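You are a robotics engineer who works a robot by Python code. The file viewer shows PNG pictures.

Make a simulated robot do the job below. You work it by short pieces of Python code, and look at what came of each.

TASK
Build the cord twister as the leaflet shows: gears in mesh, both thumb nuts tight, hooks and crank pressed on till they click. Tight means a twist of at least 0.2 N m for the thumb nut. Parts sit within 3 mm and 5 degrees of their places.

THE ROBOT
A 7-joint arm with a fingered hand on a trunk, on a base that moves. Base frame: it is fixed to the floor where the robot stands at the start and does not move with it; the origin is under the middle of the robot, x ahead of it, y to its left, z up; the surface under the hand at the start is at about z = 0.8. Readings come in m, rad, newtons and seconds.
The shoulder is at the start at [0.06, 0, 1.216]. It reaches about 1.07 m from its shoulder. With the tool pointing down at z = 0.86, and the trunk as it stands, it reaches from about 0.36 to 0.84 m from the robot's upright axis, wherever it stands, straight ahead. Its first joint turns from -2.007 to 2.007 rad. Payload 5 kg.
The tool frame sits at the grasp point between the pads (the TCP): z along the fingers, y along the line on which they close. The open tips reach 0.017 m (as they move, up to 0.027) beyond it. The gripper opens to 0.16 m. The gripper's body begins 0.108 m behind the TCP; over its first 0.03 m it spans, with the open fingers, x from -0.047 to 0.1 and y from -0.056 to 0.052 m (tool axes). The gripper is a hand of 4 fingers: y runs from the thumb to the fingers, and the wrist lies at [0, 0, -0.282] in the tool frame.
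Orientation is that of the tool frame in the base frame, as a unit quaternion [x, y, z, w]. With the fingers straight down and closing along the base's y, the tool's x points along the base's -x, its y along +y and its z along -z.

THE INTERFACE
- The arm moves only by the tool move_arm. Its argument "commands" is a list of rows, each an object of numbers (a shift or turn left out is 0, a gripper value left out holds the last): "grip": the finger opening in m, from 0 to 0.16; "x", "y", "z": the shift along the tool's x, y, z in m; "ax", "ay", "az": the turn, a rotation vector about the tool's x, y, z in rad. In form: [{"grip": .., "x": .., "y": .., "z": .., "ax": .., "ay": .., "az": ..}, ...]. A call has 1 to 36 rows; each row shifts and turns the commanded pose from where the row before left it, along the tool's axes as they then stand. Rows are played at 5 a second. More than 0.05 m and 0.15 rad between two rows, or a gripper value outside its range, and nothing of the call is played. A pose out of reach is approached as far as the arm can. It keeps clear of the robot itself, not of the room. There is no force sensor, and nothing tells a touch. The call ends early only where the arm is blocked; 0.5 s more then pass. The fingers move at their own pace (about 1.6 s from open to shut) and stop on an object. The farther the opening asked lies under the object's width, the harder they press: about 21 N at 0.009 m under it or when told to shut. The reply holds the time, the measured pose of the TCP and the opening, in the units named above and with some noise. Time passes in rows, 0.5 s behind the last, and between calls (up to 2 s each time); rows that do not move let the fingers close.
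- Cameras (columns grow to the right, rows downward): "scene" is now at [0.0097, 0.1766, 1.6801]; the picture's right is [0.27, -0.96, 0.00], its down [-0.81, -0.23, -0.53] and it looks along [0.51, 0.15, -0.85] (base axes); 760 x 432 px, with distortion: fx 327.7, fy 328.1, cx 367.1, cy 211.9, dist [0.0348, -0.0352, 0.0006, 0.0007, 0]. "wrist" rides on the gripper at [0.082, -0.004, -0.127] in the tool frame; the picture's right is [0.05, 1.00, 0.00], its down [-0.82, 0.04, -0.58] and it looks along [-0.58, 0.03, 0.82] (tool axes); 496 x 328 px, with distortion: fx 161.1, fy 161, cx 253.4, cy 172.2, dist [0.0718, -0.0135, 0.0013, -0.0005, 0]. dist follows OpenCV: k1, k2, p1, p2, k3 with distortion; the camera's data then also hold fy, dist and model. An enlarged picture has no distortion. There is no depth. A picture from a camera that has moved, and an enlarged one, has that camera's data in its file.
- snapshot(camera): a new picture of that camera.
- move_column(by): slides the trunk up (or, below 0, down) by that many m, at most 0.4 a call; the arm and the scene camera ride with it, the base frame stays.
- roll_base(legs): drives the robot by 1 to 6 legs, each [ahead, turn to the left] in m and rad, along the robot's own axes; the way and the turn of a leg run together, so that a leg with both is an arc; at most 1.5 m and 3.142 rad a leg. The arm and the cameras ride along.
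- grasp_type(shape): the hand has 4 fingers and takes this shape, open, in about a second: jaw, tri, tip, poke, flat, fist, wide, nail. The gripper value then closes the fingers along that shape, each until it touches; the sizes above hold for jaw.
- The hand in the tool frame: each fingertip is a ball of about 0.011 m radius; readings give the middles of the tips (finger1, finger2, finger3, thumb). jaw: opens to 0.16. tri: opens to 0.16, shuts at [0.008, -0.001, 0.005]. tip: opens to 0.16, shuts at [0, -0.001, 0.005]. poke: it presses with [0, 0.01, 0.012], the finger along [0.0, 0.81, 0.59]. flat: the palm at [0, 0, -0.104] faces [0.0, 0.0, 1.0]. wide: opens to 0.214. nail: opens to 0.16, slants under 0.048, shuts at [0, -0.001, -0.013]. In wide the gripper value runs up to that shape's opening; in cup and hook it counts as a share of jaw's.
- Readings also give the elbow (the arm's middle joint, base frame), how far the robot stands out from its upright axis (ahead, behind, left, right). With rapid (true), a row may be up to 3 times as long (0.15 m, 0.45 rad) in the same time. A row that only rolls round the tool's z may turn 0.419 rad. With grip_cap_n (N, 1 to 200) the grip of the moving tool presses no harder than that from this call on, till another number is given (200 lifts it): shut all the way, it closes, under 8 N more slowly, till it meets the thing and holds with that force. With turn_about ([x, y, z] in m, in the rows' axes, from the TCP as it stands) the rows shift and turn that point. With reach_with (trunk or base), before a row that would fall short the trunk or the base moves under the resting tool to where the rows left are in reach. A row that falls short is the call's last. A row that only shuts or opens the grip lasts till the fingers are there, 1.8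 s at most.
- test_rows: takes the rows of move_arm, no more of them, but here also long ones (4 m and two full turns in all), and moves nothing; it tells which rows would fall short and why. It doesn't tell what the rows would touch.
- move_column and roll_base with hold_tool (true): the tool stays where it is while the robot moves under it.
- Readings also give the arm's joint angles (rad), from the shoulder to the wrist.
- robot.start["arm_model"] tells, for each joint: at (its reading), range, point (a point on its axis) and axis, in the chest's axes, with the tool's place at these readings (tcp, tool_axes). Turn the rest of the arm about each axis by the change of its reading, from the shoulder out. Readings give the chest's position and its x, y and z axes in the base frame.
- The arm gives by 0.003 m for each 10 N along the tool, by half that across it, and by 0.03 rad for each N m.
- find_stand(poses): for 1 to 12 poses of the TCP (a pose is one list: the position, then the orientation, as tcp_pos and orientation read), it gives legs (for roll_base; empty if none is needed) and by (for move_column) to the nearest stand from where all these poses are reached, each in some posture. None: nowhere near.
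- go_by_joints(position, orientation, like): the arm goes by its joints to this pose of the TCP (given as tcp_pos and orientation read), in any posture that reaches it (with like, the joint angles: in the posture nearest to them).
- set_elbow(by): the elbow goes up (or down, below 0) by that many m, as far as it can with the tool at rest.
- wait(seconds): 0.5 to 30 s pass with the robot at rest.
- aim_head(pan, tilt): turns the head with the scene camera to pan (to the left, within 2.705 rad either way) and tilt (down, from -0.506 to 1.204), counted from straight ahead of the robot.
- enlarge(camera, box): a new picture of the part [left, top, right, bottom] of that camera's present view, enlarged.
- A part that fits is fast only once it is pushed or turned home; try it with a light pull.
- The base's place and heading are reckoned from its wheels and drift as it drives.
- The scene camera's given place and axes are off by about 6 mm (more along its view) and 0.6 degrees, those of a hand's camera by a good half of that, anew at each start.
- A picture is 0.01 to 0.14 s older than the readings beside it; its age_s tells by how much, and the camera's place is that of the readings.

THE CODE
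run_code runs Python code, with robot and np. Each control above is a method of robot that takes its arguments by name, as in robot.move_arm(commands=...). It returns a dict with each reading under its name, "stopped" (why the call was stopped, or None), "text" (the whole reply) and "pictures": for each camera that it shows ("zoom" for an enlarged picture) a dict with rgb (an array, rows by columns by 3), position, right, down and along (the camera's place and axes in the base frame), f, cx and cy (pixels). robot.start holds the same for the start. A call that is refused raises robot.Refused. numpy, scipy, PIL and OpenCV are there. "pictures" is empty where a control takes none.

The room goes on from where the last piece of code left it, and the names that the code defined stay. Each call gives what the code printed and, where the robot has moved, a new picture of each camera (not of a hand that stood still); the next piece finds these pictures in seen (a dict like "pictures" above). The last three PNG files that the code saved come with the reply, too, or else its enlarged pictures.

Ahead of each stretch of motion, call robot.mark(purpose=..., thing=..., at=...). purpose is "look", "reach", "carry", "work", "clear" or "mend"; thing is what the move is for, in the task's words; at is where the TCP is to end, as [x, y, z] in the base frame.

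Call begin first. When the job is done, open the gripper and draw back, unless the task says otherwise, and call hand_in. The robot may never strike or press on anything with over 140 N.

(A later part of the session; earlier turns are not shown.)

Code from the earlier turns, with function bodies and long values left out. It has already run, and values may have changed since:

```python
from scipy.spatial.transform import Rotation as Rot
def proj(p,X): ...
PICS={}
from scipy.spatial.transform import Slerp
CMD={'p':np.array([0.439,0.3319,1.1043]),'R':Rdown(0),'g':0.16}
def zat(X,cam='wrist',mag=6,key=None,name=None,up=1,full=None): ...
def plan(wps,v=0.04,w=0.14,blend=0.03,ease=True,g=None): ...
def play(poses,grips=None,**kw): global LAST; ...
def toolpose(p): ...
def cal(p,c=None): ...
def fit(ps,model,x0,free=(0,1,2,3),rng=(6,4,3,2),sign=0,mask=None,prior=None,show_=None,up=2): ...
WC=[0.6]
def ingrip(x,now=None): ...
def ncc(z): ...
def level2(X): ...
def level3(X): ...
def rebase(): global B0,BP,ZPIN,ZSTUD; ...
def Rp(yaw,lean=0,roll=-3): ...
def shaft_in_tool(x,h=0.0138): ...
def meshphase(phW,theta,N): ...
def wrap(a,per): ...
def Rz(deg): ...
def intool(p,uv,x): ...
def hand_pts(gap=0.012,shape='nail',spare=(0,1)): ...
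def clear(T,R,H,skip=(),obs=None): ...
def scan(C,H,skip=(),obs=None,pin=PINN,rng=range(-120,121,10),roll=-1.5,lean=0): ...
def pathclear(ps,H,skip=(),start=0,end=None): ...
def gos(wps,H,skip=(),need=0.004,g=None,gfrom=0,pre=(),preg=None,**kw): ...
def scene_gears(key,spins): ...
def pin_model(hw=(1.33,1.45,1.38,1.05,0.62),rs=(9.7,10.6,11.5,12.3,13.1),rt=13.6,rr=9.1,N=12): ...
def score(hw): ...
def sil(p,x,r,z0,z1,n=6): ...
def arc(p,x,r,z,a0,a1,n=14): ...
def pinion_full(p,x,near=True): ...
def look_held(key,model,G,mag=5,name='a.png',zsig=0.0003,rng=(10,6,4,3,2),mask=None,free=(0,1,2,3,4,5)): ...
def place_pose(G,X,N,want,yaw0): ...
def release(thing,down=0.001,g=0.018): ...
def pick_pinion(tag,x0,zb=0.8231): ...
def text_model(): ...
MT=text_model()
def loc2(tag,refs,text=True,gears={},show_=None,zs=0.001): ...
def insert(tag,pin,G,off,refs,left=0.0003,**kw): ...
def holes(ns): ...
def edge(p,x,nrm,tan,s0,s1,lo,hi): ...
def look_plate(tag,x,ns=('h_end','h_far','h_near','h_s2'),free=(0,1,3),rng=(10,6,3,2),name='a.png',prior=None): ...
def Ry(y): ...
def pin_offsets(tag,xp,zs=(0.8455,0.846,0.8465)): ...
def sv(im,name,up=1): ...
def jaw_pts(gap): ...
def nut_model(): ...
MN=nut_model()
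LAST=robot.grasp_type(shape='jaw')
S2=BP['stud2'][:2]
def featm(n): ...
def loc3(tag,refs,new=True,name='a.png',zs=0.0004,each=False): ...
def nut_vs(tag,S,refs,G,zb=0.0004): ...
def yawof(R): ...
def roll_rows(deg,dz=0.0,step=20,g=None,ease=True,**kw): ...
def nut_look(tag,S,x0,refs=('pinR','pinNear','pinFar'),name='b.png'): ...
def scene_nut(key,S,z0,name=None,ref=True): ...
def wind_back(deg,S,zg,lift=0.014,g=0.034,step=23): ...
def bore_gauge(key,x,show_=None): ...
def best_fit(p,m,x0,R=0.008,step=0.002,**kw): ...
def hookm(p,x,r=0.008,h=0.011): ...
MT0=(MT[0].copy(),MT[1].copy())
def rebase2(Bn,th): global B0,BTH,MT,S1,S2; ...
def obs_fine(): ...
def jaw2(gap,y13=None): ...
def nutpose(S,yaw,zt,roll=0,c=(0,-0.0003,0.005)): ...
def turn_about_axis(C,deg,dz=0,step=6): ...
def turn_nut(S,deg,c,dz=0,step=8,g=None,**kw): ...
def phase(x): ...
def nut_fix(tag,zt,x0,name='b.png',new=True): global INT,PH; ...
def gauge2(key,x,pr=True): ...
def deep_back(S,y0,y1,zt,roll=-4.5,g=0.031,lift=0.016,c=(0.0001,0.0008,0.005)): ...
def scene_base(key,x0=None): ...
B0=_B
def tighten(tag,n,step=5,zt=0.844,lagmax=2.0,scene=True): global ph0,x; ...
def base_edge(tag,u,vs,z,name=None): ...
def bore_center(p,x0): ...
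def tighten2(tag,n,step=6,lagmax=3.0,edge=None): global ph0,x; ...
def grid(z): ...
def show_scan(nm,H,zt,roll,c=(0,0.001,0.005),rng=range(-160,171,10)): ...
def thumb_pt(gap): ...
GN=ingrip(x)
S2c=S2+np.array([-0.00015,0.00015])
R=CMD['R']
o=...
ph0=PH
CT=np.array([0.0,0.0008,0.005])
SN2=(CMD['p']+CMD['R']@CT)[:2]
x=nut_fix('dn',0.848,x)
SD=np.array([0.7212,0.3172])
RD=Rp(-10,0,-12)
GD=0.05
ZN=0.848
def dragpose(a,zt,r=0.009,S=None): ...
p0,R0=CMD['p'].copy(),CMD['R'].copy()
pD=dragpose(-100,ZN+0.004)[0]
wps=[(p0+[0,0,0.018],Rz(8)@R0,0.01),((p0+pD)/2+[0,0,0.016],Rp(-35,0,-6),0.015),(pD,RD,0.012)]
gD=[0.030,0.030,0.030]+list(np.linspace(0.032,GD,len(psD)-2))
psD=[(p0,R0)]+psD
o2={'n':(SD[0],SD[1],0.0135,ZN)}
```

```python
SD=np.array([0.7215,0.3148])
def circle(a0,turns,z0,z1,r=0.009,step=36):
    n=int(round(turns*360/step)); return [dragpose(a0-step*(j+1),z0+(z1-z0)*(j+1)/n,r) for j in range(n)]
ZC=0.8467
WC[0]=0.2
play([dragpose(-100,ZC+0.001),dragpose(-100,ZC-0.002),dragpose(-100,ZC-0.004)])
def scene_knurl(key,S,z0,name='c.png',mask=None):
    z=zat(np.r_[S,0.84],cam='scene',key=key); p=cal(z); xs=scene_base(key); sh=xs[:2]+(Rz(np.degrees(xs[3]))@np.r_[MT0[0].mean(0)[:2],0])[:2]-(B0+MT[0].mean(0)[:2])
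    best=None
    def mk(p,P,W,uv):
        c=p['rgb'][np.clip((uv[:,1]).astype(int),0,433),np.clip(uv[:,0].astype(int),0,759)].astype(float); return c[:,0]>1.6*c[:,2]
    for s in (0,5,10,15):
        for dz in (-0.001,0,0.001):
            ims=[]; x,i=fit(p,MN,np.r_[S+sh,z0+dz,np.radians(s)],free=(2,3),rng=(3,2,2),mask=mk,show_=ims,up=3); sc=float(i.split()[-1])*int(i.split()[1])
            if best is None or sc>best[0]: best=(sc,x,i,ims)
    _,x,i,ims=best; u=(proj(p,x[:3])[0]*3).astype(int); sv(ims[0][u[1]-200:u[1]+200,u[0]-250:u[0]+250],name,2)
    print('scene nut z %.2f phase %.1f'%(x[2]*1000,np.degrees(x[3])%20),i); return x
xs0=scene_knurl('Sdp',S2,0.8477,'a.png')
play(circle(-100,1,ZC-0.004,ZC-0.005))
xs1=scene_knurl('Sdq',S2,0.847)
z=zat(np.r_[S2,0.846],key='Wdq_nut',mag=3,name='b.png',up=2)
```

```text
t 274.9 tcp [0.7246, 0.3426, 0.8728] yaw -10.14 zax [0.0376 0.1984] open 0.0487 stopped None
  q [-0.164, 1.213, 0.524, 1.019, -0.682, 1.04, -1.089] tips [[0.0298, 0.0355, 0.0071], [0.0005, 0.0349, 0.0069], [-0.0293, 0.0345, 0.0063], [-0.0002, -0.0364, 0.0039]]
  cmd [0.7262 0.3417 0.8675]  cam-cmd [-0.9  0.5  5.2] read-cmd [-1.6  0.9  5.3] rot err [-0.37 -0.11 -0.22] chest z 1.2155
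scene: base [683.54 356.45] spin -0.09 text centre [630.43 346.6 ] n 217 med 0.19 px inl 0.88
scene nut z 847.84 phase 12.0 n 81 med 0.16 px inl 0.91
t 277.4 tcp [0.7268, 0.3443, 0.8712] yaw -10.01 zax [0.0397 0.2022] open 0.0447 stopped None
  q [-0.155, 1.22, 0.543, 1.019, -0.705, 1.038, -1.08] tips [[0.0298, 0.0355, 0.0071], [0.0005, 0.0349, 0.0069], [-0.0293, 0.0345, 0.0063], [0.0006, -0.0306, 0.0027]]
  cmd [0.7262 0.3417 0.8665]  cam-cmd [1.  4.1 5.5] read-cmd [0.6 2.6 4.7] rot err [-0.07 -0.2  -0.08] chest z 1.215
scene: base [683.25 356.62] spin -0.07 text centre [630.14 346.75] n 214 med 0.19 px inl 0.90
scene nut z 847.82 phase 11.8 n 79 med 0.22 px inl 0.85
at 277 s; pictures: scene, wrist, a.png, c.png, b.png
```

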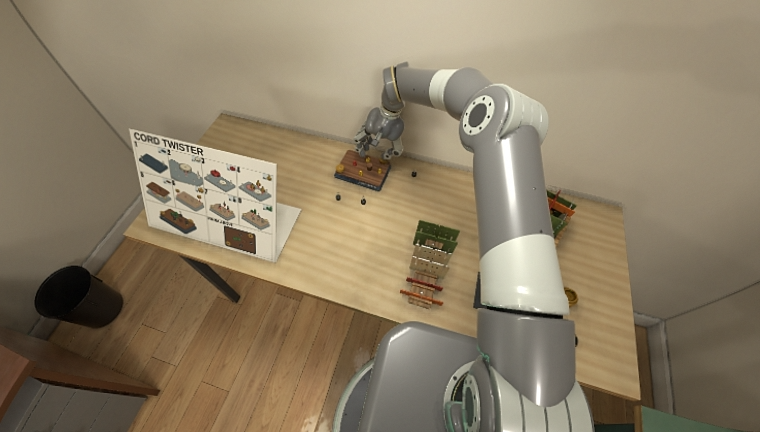

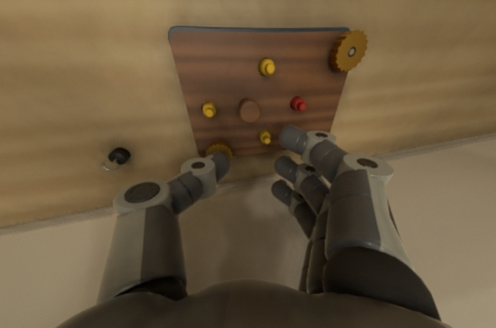

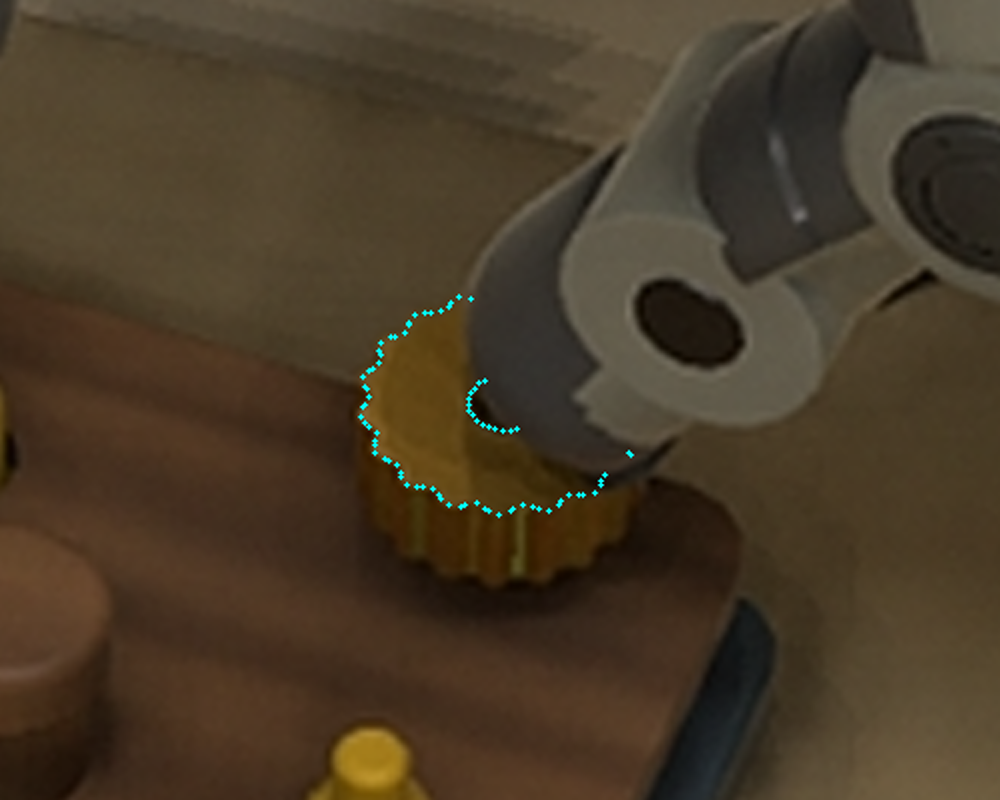

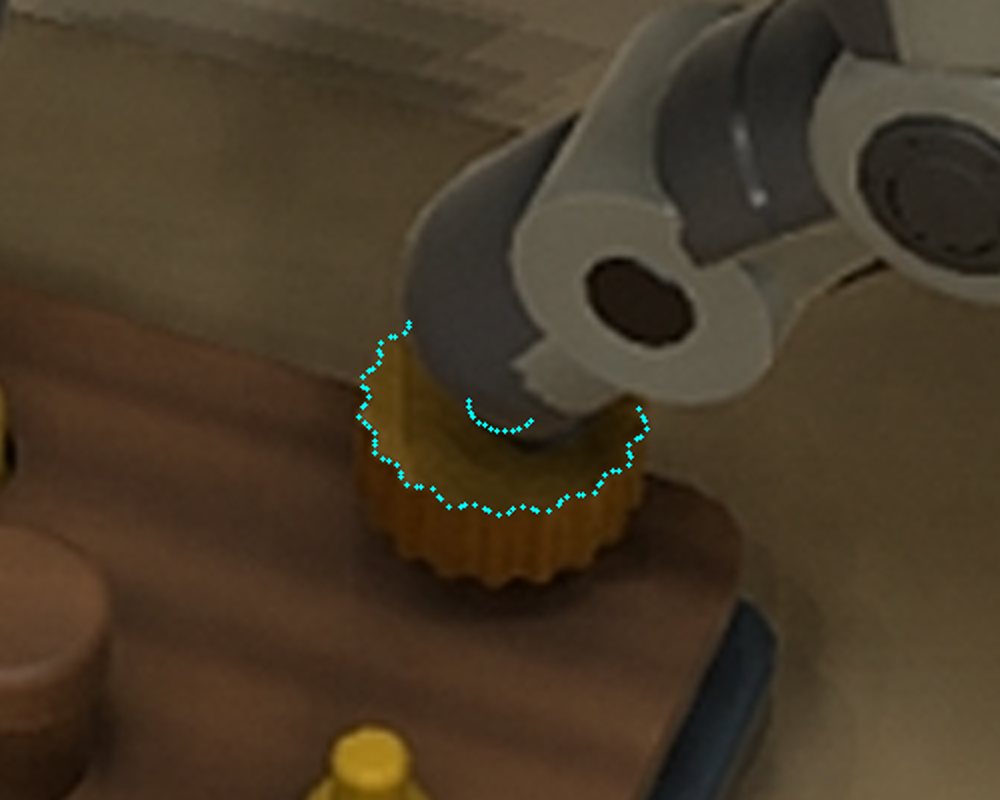

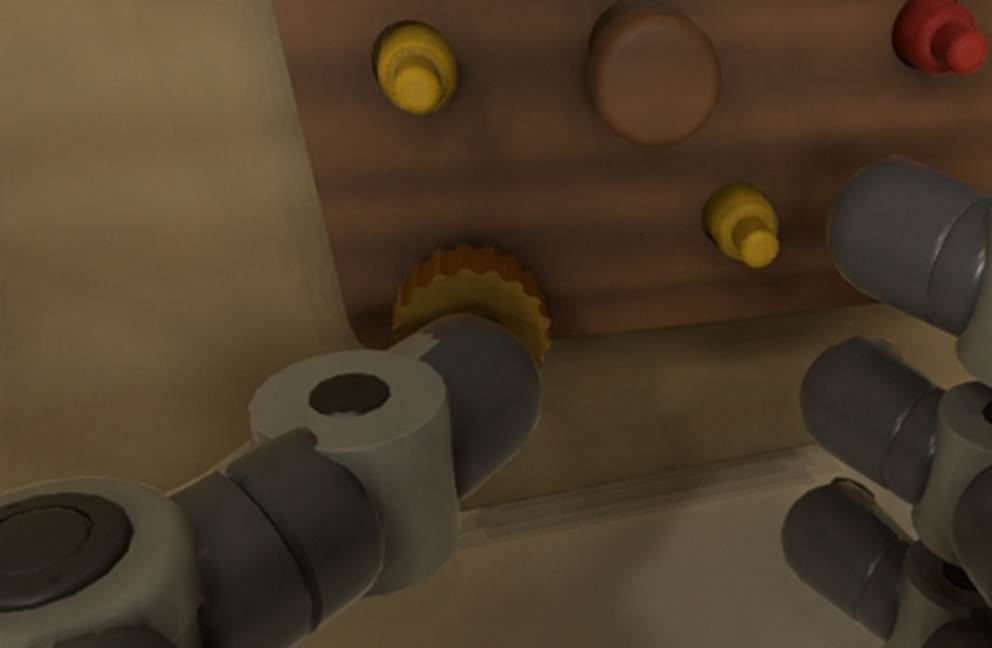

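```python
def rimpose(psi,rx,ry,R,gap,zc,S):
    a=np.radians(psi); ey=(R@[0,1,0])[:2]; ey/=np.linalg.norm(ey); ex=np.array([-ey[1],ey[0]])
    # psi measured from the thumb's side, clockwise positive
    c=S-ey*ry*np.cos(a)+ex*rx*np.sin(a)
    return np.r_[c,zc]-R@thumb_pt(gap),R
res=[]
for gap in (0.06,0.08,0.10):
  H=jaw_pts(gap)
  for yaw in range(-30,41,10):
    for roll in (-10,-13,-16):
        R=Rp(yaw,0,roll); cs=[clear(*rimpose(a,rx,ry,R,gap,0.8445,S2),H,skip=('stud2',),obs=obs_fine()) for a in (-55,-28,0,28,55) for rx,ry in ((0.022,0.0185),(0.0285,0.0285))]
        res.append((float(round(min(cs)[0]*1000,1)),min(cs)[1],gap,yaw,roll))
res.sort(reverse=True); print(*res[:16],sep='\n')
for psi in (-55,55):
    p_,R=rimpose(psi,0.025,0.025,Rp(0,0,-13),0.08,0.8445,S2); print(psi,(p_+R@thumb_pt(0.08))[:2]-S2)
```

```text
(7.4, 'red_top', 0.1, 40, -10)
(7.0, 'wall', 0.1, 30, -10)
(5.8, 'wall', 0.1, 20, -10)
(2.3, 'wall', 0.08, 40, -10)
(2.1, 'wall', 0.1, 10, -10)
(2.0, 'wall', 0.08, 20, -10)
(1.8, 'wall', 0.08, 30, -10)
(0.3, 'wall', 0.1, 10, -13)
(0.1, 'wall', 0.06, -10, -16)
(-0.0, 'wall', 0.1, 20, -13)
(0.0, 'wall', 0.08, 10, -10)
(-1.0, 'wall', 0.06, -10, -13)
(-1.2, 'wall', 0.1, 30, -13)
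(-1.2, 'wall', 0.08, -10, -16)
(-1.4, 'wall', 0.1, 40, -13)
(-1.6, 'wall', 0.1, 10, -16)
-55 [ 0.0205 -0.0143]
55 [-0.0205 -0.0143]
at 277 s; pictures: none, as the robot has not moved
```

```python
res=[]
for gap in (0.06,0.08,0.10):
  H=jaw_pts(gap)
  for yaw in range(-30,31,10):
    for roll in (-9,-12,-15):
      for lean in (6,12):
        R=Rp(yaw,lean,roll); cs=[clear(*rimpose(a,rx,ry,R,gap,0.8445,S2),H,skip=('stud2',),obs=obs_fine()) for a in (-55,0,55) for rx,ry in ((0.022,0.0185),(0.0285,0.0285))]
        res.append((float(round(min(cs)[0]*1000,1)),min(cs)[1],gap,yaw,roll,lean))
res.sort(reverse=True); print(*res[:22],sep='\n')
```

```text
(16.3, 'red_top', 0.1, 20, -15, 6)
(14.9, 'pinNear_top', 0.1, 30, -15, 6)
(13.9, 'red_top', 0.1, 20, -15, 12)
(13.0, 'pinEnd', 0.1, 10, -15, 6)
(12.5, 'red_top', 0.1, 10, -15, 12)
(11.6, 'pinNear_top', 0.1, 30, -15, 12)
(10.9, 'pinNear_top', 0.08, 20, -15, 6)
(10.7, 'red_top', 0.1, 20, -12, 6)
(10.7, 'red_top', 0.1, 10, -12, 6)
(9.9, 'pinEnd', 0.1, 0, -15, 12)
(9.5, 'red_top', 0.08, 10, -15, 6)
(9.5, 'pinNear_top', 0.08, 30, -15, 6)
(9.2, 'pinEnd', 0.1, 0, -15, 6)
(9.2, 'pinEnd', 0.08, 0, -15, 6)
(8.9, 'pinNear_top', 0.1, 30, -12, 6)
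(8.6, 'red_top', 0.1, 20, -12, 12)
(8.4, 'red_top', 0.1, 0, -12, 6)
(7.5, 'red_top', 0.1, 10, -12, 12)
(7.1, 'pinNear_top', 0.08, 20, -15, 12)
(6.6, 'red_top', 0.08, 0, -15, 12)
(6.5, 'pinNear_top', 0.08, 20, -12, 6)
(6.2, 'pinNear_top', 0.08, 30, -15, 12)
at 277 s; pictures: none, as the robot has not moved
```

```python
RR=Rp(0,6,-15); GR=0.08; SR=S2-np.array([0.0003,0.0025])
p0,R0=CMD['p'].copy(),CMD['R'].copy()
pS=rimpose(-50,0.030,0.030,RR,GR,0.8445,SR)[0]
Rm=Slerp([0,1],Rot.from_matrix([R0,RR]))
th0=p0+R0@thumb_pt(GD); th1=pS+RR@thumb_pt(GR)+[0,0,0.004]
path=[(th0+[0,0,0.008],0.0,GD),(th0*0.7+th1*0.3+[0,0,0.014],0.35,0.062),(th0*0.3+th1*0.7+[0,0,0.014],0.7,0.074),(th1+[0,0,0.007],1,GR),(th1,1,GR)]
ps=[(t-Rm(f).as_matrix()@thumb_pt(g),Rm(f).as_matrix()) for t,f,g in path]; gs=[g for _,_,g in path]
o2=obs_fine(); o2['stud2']=(S2[0],S2[1],0.0135,0.848)
print([(round(c[0]*1000,1),c[1]) for (p_,Q),g in zip(ps,gs) for c in [clear(p_,Q,jaw_pts(g),obs=o2)]])
WC[0]=0.3
play(ps,gs)
x=nut_fix('dr',0.8478,np.r_[S2,0.8478]); h=bore_gauge('Wdr_nut',x)
t,R=toolpose(PICS['Wdr_nut']); th=t+R@np.array(LAST['fingertips'][3]); print('thumb - nut mm',(th-x[:3])*1000,'wanted',(th1-np.r_[SR,0.8478])*1000)
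xs1=scene_knurl('Sdr',S2,0.8478)
```

```text
[(np.float64(1.9), 'stud2'), (np.float64(6.2), 'stud2'), (np.float64(6.7), 'stud2'), (np.float64(6.5), 'stud2'), (np.float64(4.9), 'stud2')]
t 278.9 tcp [0.7424, 0.3475, 0.8654] yaw 0.99 zax [0.0985 0.2517] open 0.0791 stopped None
  q [-0.115, 1.232, 0.588, 1.049, -0.723, 0.927, -1.222] tips [[0.0301, 0.0501, 0.0066], [0.0003, 0.0502, 0.0068], [-0.0296, 0.0501, 0.0062], [0.0004, -0.0522, 0.0041]]
  cmd [0.7429 0.3466 0.866 ]  cam-cmd [-1.1  1.7 -0.8] read-cmd [-0.5  0.9 -0.6] rot err [-0.36  0.33 -0.49] chest z 1.2151
nut xyz [720.76 316.42 847.8 ] spin -8.48 tilt [0. 0.] n 138 med 0.20 px inl 0.98 in tool [ 23.   -34.2    6.98] phase in hand 10.49 in room 11.52 yaw err -0.57
  nut top above stud top 4.18 mm
thumb - nut mm [ 22.5144 -18.3282   0.4886] wanted [ 23.5122 -18.6327   0.7   ]
scene: base [683.49 356.43] spin -0.11 text centre [630.38 346.59] n 212 med 0.17 px inl 0.92
scene nut z 847.83 phase 11.7 n 138 med 0.09 px inl 0.99
at 279 s; pictures: scene, wrist, b.png, c.png
```

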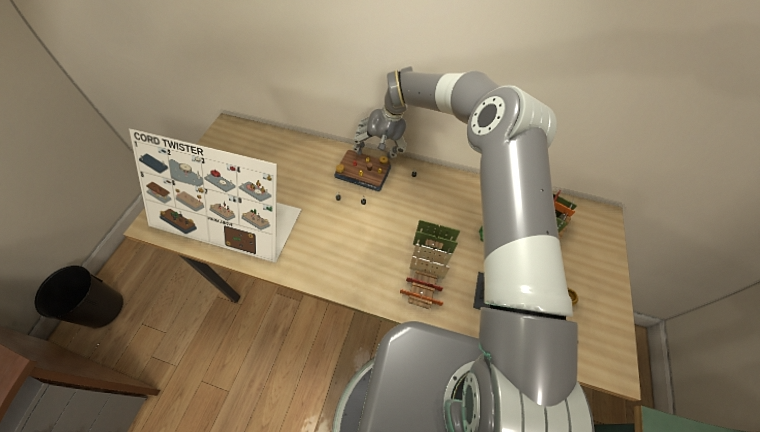

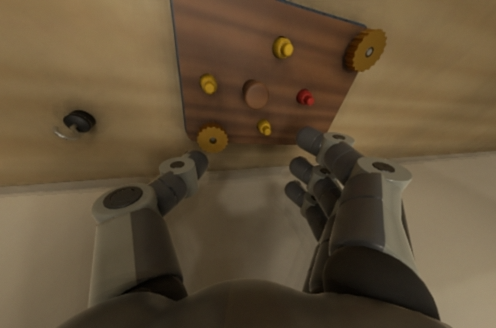

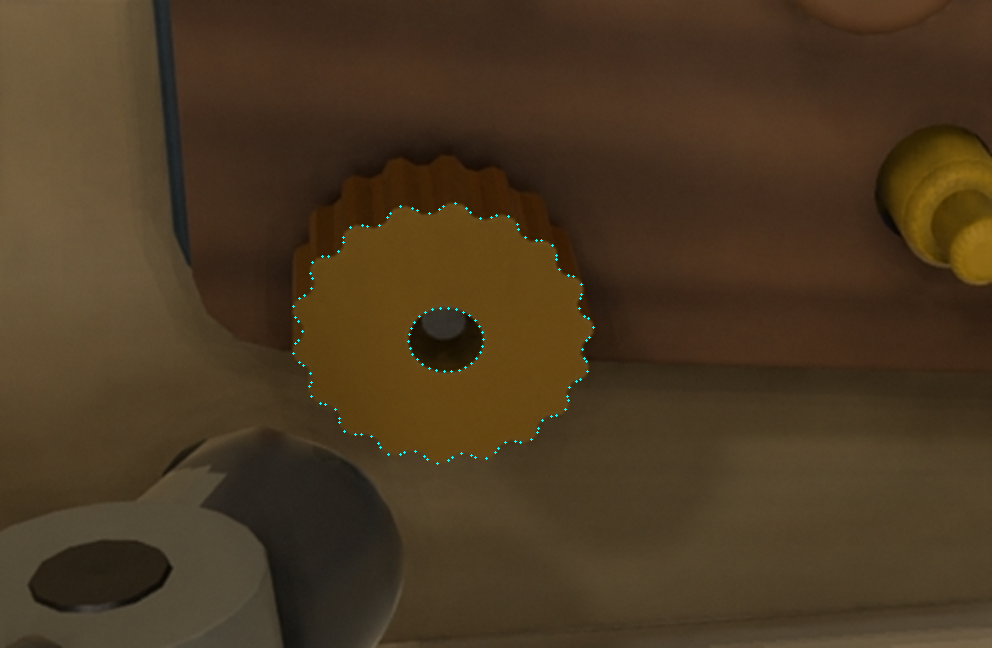

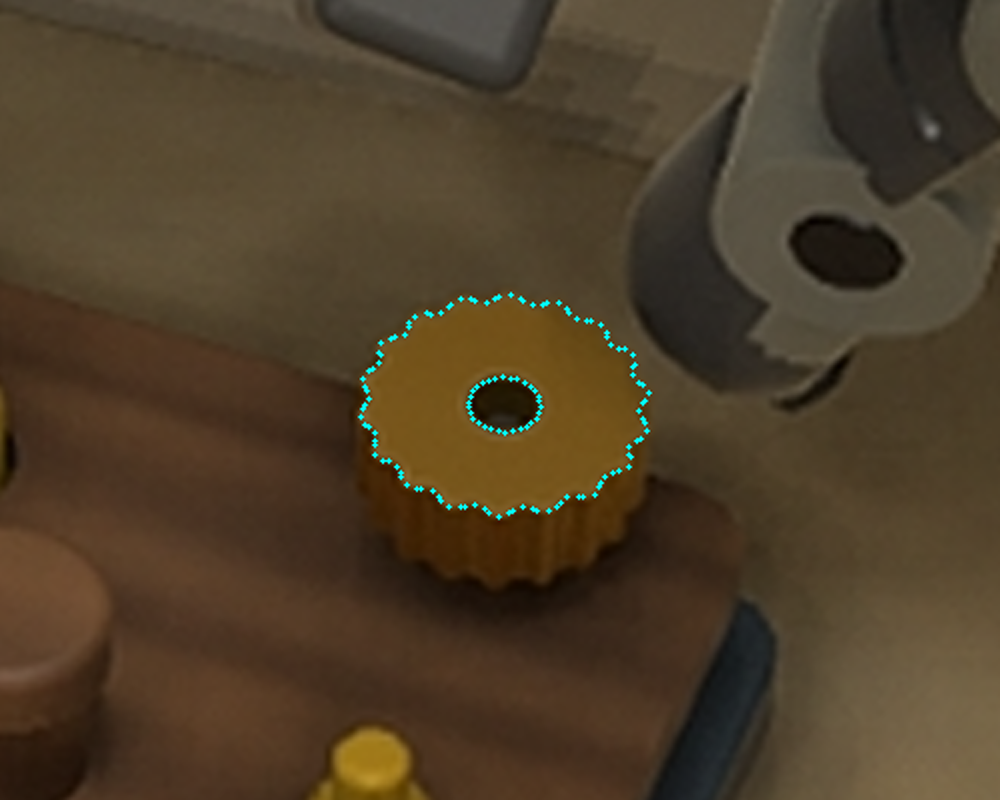

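```python
SR=SR+np.array([0.0008,-0.0002]); ZR=0.8457
def rim_stroke(rx=0.022,ry=0.0185,a0=-52,a1=52,n=6,out=0.0295,zc=None):
    zc=ZR if zc is None else zc
    P=lambda a,x_,y_,dz=0:rimpose(a,x_,y_,RR,GR,zc+dz,SR)
    ps=[P(a0,rx+0.0005,ry+0.001)]+[P(a,rx,ry) for a in np.linspace(a0,a1,n+1)[1:]]
    ps+=[P(a1+2,out-0.002,out-0.003),P(a1-14,out,out),P(5,out+0.0005,out+0.0005),P(-30,out,out),P(a0,out-0.001,out-0.001)]
    return ps
play([rimpose(-52,0.028,0.028,RR,GR,ZR,SR)]+rim_stroke())
x=nut_fix('ds',0.8474,x); h=bore_gauge('Wds_nut',x)
xs1=scene_knurl('Sds',S2,0.8474)
```

```text
t 282.0 tcp [0.7422, 0.3494, 0.8635] yaw 1.36 zax [0.0977 0.2599] open 0.0792 stopped None
  q [-0.115, 1.239, 0.586, 1.044, -0.712, 0.918, -1.23] tips [[0.0301, 0.0501, 0.0066], [0.0003, 0.0502, 0.0068], [-0.0296, 0.0501, 0.0062], [0.0001, -0.0528, 0.0041]]
  cmd [0.7432 0.3482 0.8632]  cam-cmd [-0.8  1.8  0.4] read-cmd [-1.   1.2  0.3] rot err [ 0.09  0.24 -0.11] chest z 1.2151
nut xyz [721.15 316.76 847.4 ] spin 10.01 tilt [0. 0.] n 138 med 0.25 px inl 0.96 in tool [ 22.82 -35.     4.86] phase in hand 8.59 in room 10.01 yaw err -0.18
  nut top above stud top 3.90 mm
scene: base [683.46 356.47] spin -0.13 text centre [630.34 346.65] n 214 med 0.18 px inl 0.92
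scene nut z 847.57 phase 9.9 n 137 med 0.08 px inl 0.99
at 282 s; pictures: scene, wrist, b.png, c.png
```

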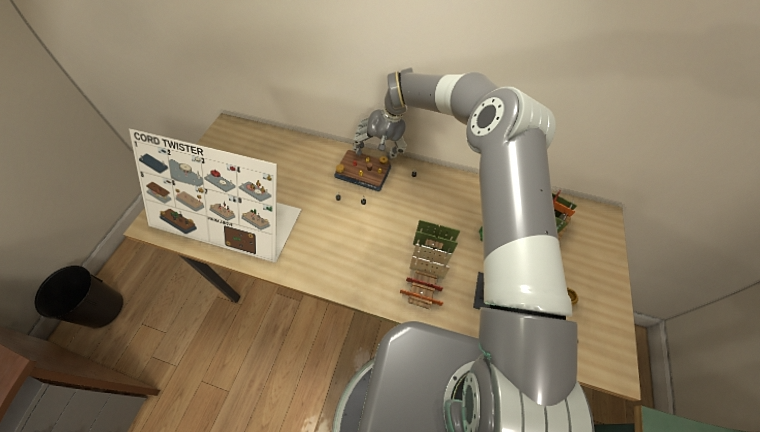

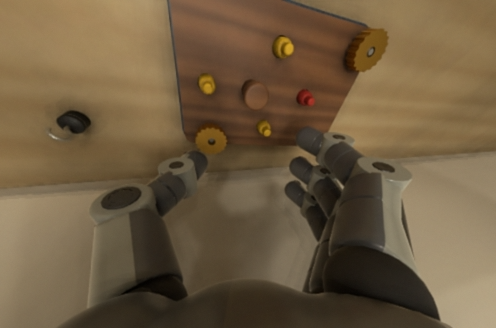

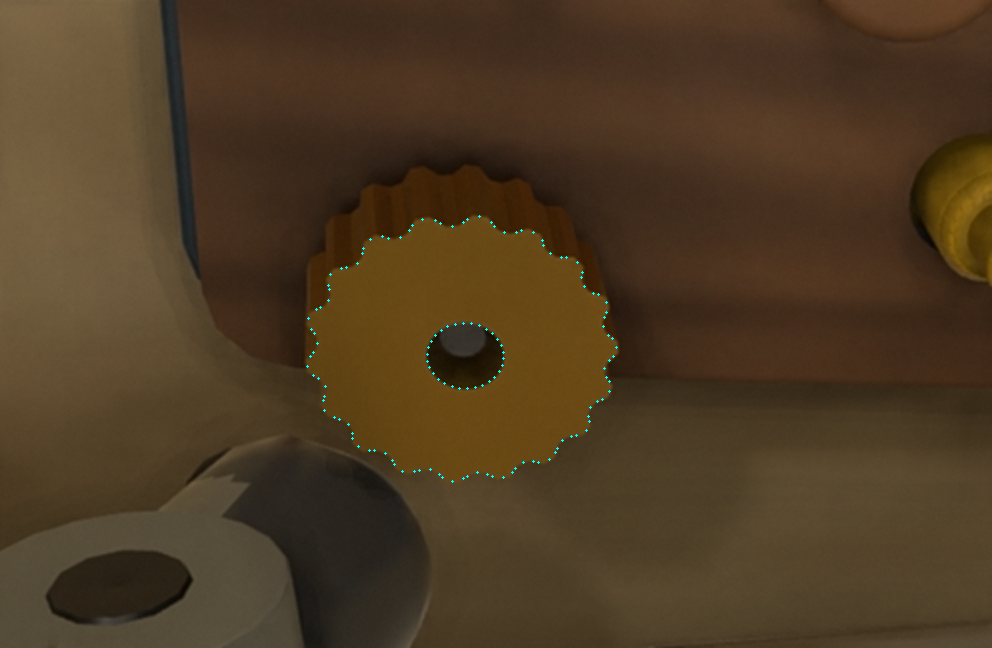

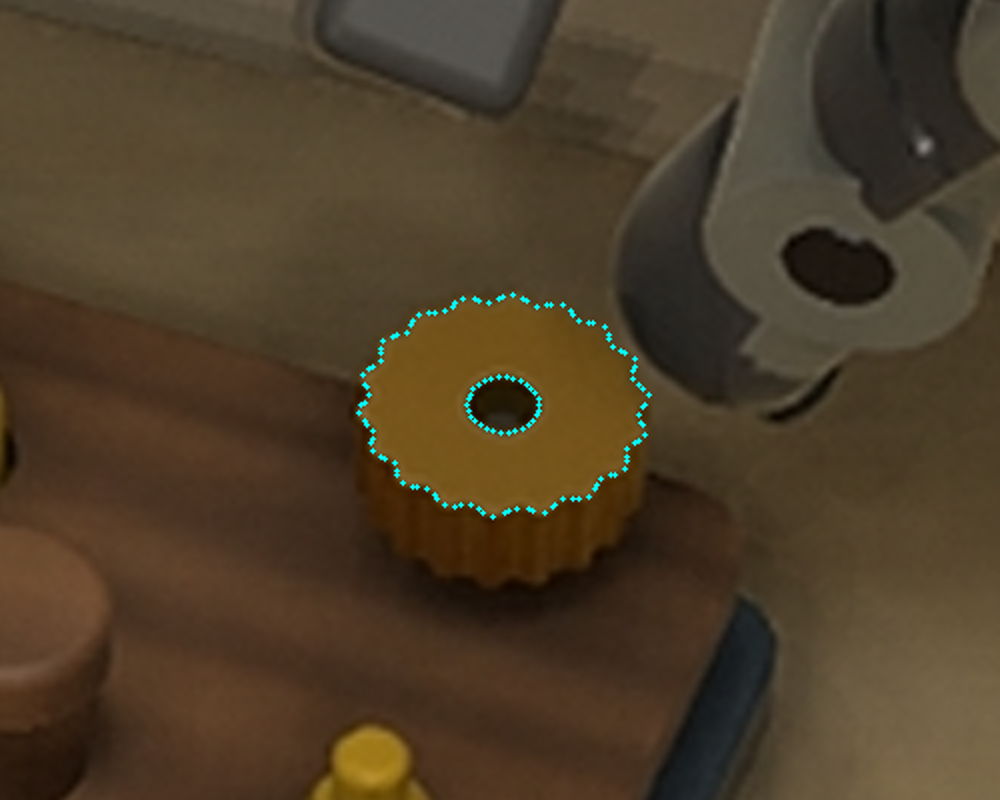

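```python
st=rim_stroke(rx=0.0205,ry=0.016,a0=-62,a1=54,n=6)
print(min(clear(p_,Q,jaw_pts(GR),skip=('stud2',),obs=obs_fine()) for p_,Q in st))
play([rimpose(-62,0.0265,0.0265,RR,GR,ZR,SR)]+st+st)
x=nut_fix('dt',0.8468,x); h=bore_gauge('Wdt_nut',x)
xs1=scene_knurl('Sdt',S2,0.8468)
```

```text
(np.float64(0.011018751474880637), 'pinEnd')
t 287.4 tcp [0.7448, 0.3539, 0.8632] yaw 1.34 zax [0.0958 0.258 ] open 0.0791 stopped None
  q [-0.124, 1.253, 0.593, 1.019, -0.726, 0.934, -1.23] tips [[0.0301, 0.0501, 0.0066], [0.0003, 0.0502, 0.0068], [-0.0296, 0.0501, 0.0062], [-0.0002, -0.0522, 0.0034]]
  cmd [0.7457 0.3524 0.8632]  cam-cmd [-0.5  3.1  1.6] read-cmd [-0.9  1.5  0. ] rot err [-0.01  0.25 -0.16] chest z 1.2182
nut xyz [721.41 316.3  846.8 ] spin -5.48 tilt [0. 0.] n 136 med 0.20 px inl 0.96 in tool [ 25.32 -40.24   4.22] phase in hand 13.14 in room 14.52 yaw err -0.22
  nut top above stud top 3.31 mm
scene: base [684.32 356.5 ] spin -0.07 text centre [631.21 346.63] n 213 med 0.15 px inl 0.90
scene nut z 847.14 phase 15.2 n 135 med 0.17 px inl 0.96
at 287 s; pictures: scene, wrist, b.png, c.png
```

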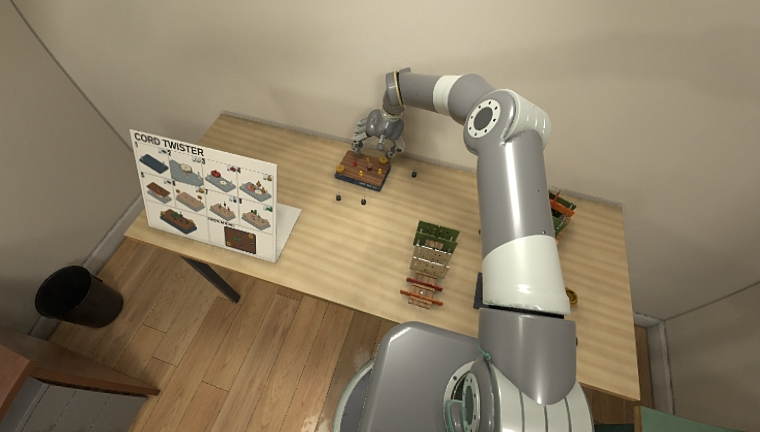

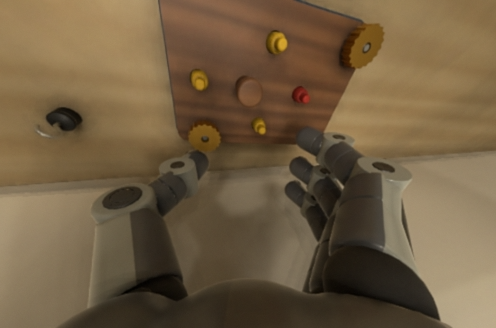

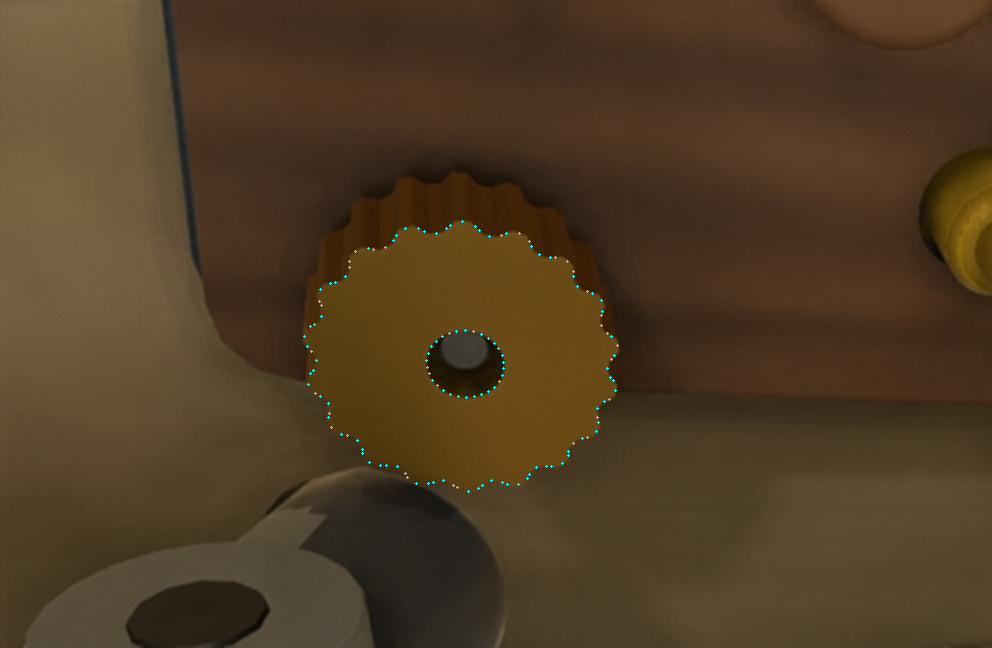

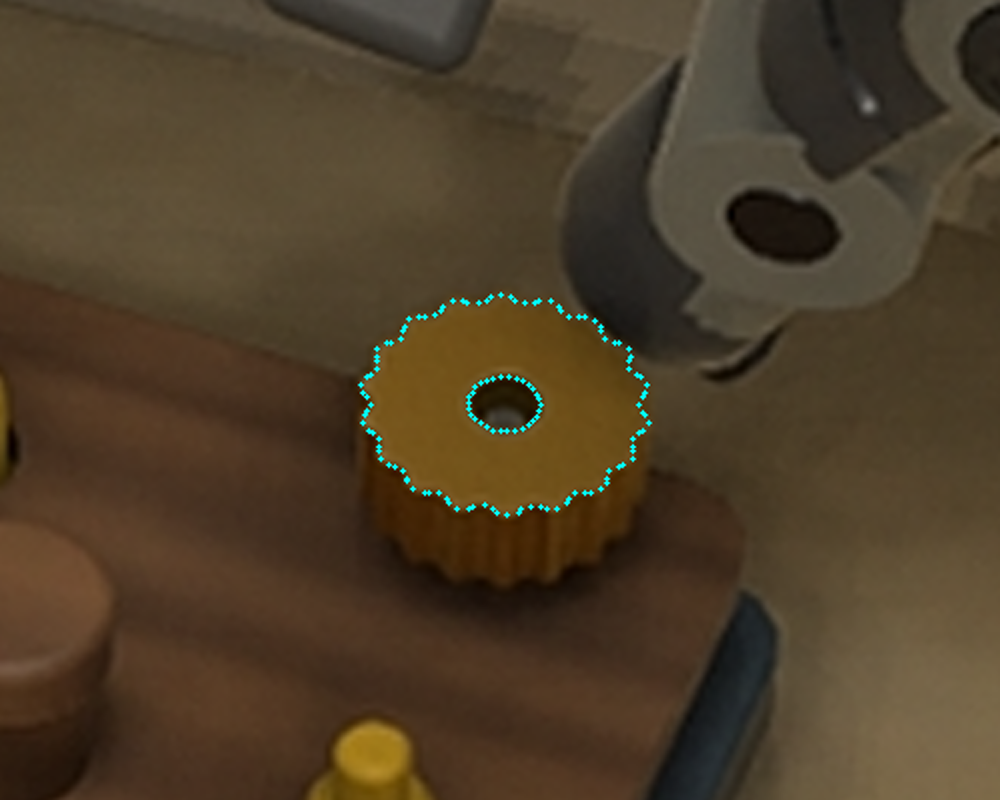

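```python
SR=SR+np.array([0,-0.0007])
def rim_stroke(rx=0.021,ry=0.017,a0=-62,a1=56,n=6,out=0.034,zc=None):
    zc=ZR if zc is None else zc
    P=lambda a,x_,y_,dz=0:rimpose(a,x_,y_,RR,GR,zc+dz,SR)
    ps=[P(a0,rx+0.0005,ry+0.001)]+[P(a,rx,ry) for a in np.linspace(a0,a1,n+1)[1:]]
    ps+=[P(a1+3,0.029,0.028),P(a1-18,out-0.002,out-0.002),P(0,out,out),P(-38,out-0.001,out-0.001),P(a0-2,0.0295,0.0295)]
    return ps
st=rim_stroke(); print(min(clear(p_,Q,jaw_pts(GR),skip=('stud2',),obs=obs_fine()) for p_,Q in st))
play(st*3)
x=nut_fix('du',0.846,x); h=bore_gauge('Wdu_nut',x); gauge2('Wdu_nut',x)
xs1=scene_knurl('Sdu',S2,0.846)
```

```text
(np.float64(0.009939221067868409), 'pinEnd')
t 295.1 tcp [0.7444, 0.3542, 0.8641] yaw 1.36 zax [0.0977 0.258 ] open 0.0791 stopped None
  q [-0.124, 1.251, 0.592, 1.021, -0.723, 0.932, -1.232] tips [[0.0301, 0.0501, 0.0066], [0.0003, 0.0502, 0.0068], [-0.0296, 0.0501, 0.0062], [-0.0002, -0.0522, 0.0034]]
  cmd [0.7471 0.3522 0.8632]  cam-cmd [-2.6  1.5  0.3] read-cmd [-2.7  2.   0.9] rot err [ 0.01  0.18 -0.17] chest z 1.2144
nut xyz [721.32 316.91 846.  ] spin -1.20 tilt [0. 0.] n 138 med 0.19 px inl 0.99 in tool [ 25.48 -39.25   5.09] phase in hand 17.41 in room 18.80 yaw err -0.21
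  nut top above stud top 2.54 mm
  Wdu_nut: nut top above stud 1.99 mm (r 1.97 err 0.019 lateral -0.00)
scene: base [682.48 356.28] spin -0.11 text centre [629.37 346.44] n 216 med 0.17 px inl 0.88
scene nut z 845.94 phase 18.6 n 132 med 0.15 px inl 0.95
at 295 s; pictures: scene, wrist, b.png, c.png
```

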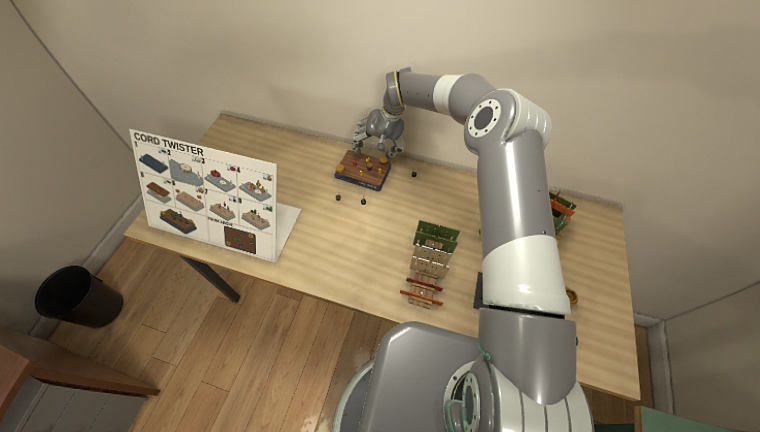

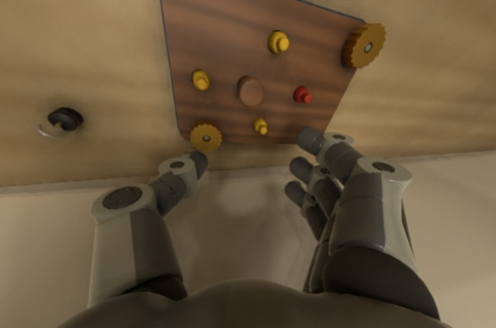

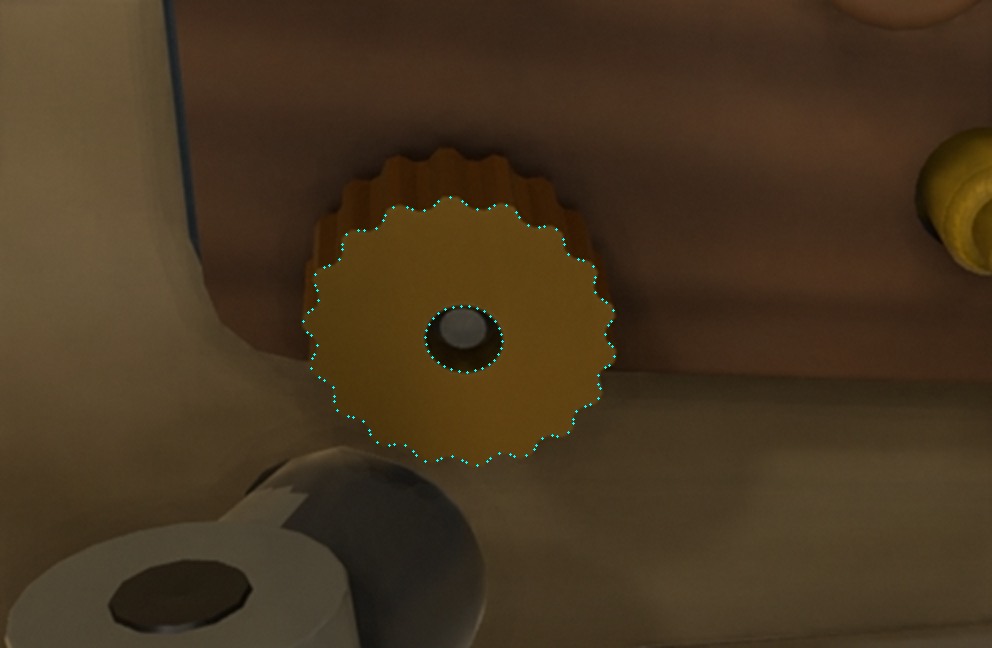

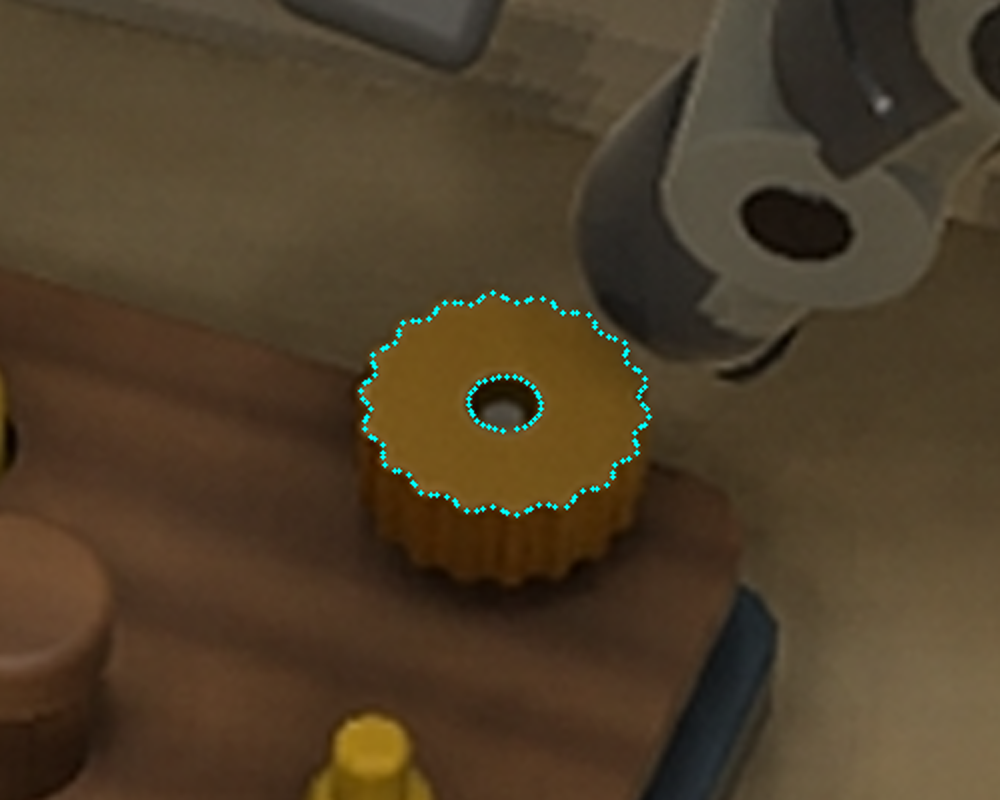

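```python
ZR=0.8452
for tag in ('dv','dw'):
    play(rim_stroke()*3)
    x=nut_fix(tag,0.845,x); h=gauge2('W%s_nut'%tag,x)
xs1=scene_knurl('Sdw',S2,0.844+h)
```

```text
t 302.8 tcp [0.7465, 0.3529, 0.8629] yaw 1.36 zax [0.0977 0.258 ] open 0.079 stopped None
  q [-0.126, 1.248, 0.588, 1.018, -0.717, 0.935, -1.237] tips [[0.0301, 0.0501, 0.0066], [0.0003, 0.0502, 0.0068], [-0.0296, 0.0501, 0.0062], [-0.0002, -0.0522, 0.0034]]
  cmd [0.7471 0.3522 0.8627]  cam-cmd [-1.2  1.   1.2] read-cmd [-0.6  0.7  0.2] rot err [-0.06  0.18 -0.2 ] chest z 1.2141
nut xyz [721.03 316.24 845.  ] spin -10.68 tilt [0. 0.] n 138 med 0.10 px inl 1.00 in tool [ 27.02 -39.4    5.52] phase in hand 7.95 in room 9.32 yaw err -0.23
  Wdv_nut: nut top above stud 1.31 mm (r 1.99 err 0.011 lateral -0.00)
t 310.4 tcp [0.7442, 0.3533, 0.8651] yaw 1.34 zax [0.0958 0.258 ] open 0.079 stopped None
  q [-0.124, 1.248, 0.588, 1.025, -0.717, 0.932, -1.234] tips [[0.0301, 0.0501, 0.0066], [0.0003, 0.0502, 0.0068], [-0.0296, 0.0501, 0.0062], [-0.0002, -0.0522, 0.0034]]
  cmd [0.7471 0.3522 0.8627]  cam-cmd [-2.3  1.2  2.2] read-cmd [-2.9  1.1  2.4] rot err [ 0.01  0.2  -0.3 ] chest z 1.2171
nut xyz [721.27 316.69 845.  ] spin 1.96 tilt [0. 0.] n 138 med 0.25 px inl 0.99 in tool [ 25.66 -39.52   6.8 ] phase in hand 0.64 in room 1.96 yaw err -0.29
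  Wdw_nut: nut top above stud 0.56 mm (r 2.00 err 0.001 lateral -0.00)
scene: base [683.79 356.27] spin -0.11 text centre [630.67 346.44] n 213 med 0.17 px inl 0.91
scene nut z 844.73 phase 2.1 n 128 med 0.11 px inl 0.90
at 310 s; pictures: scene, wrist, b.png, c.png
```

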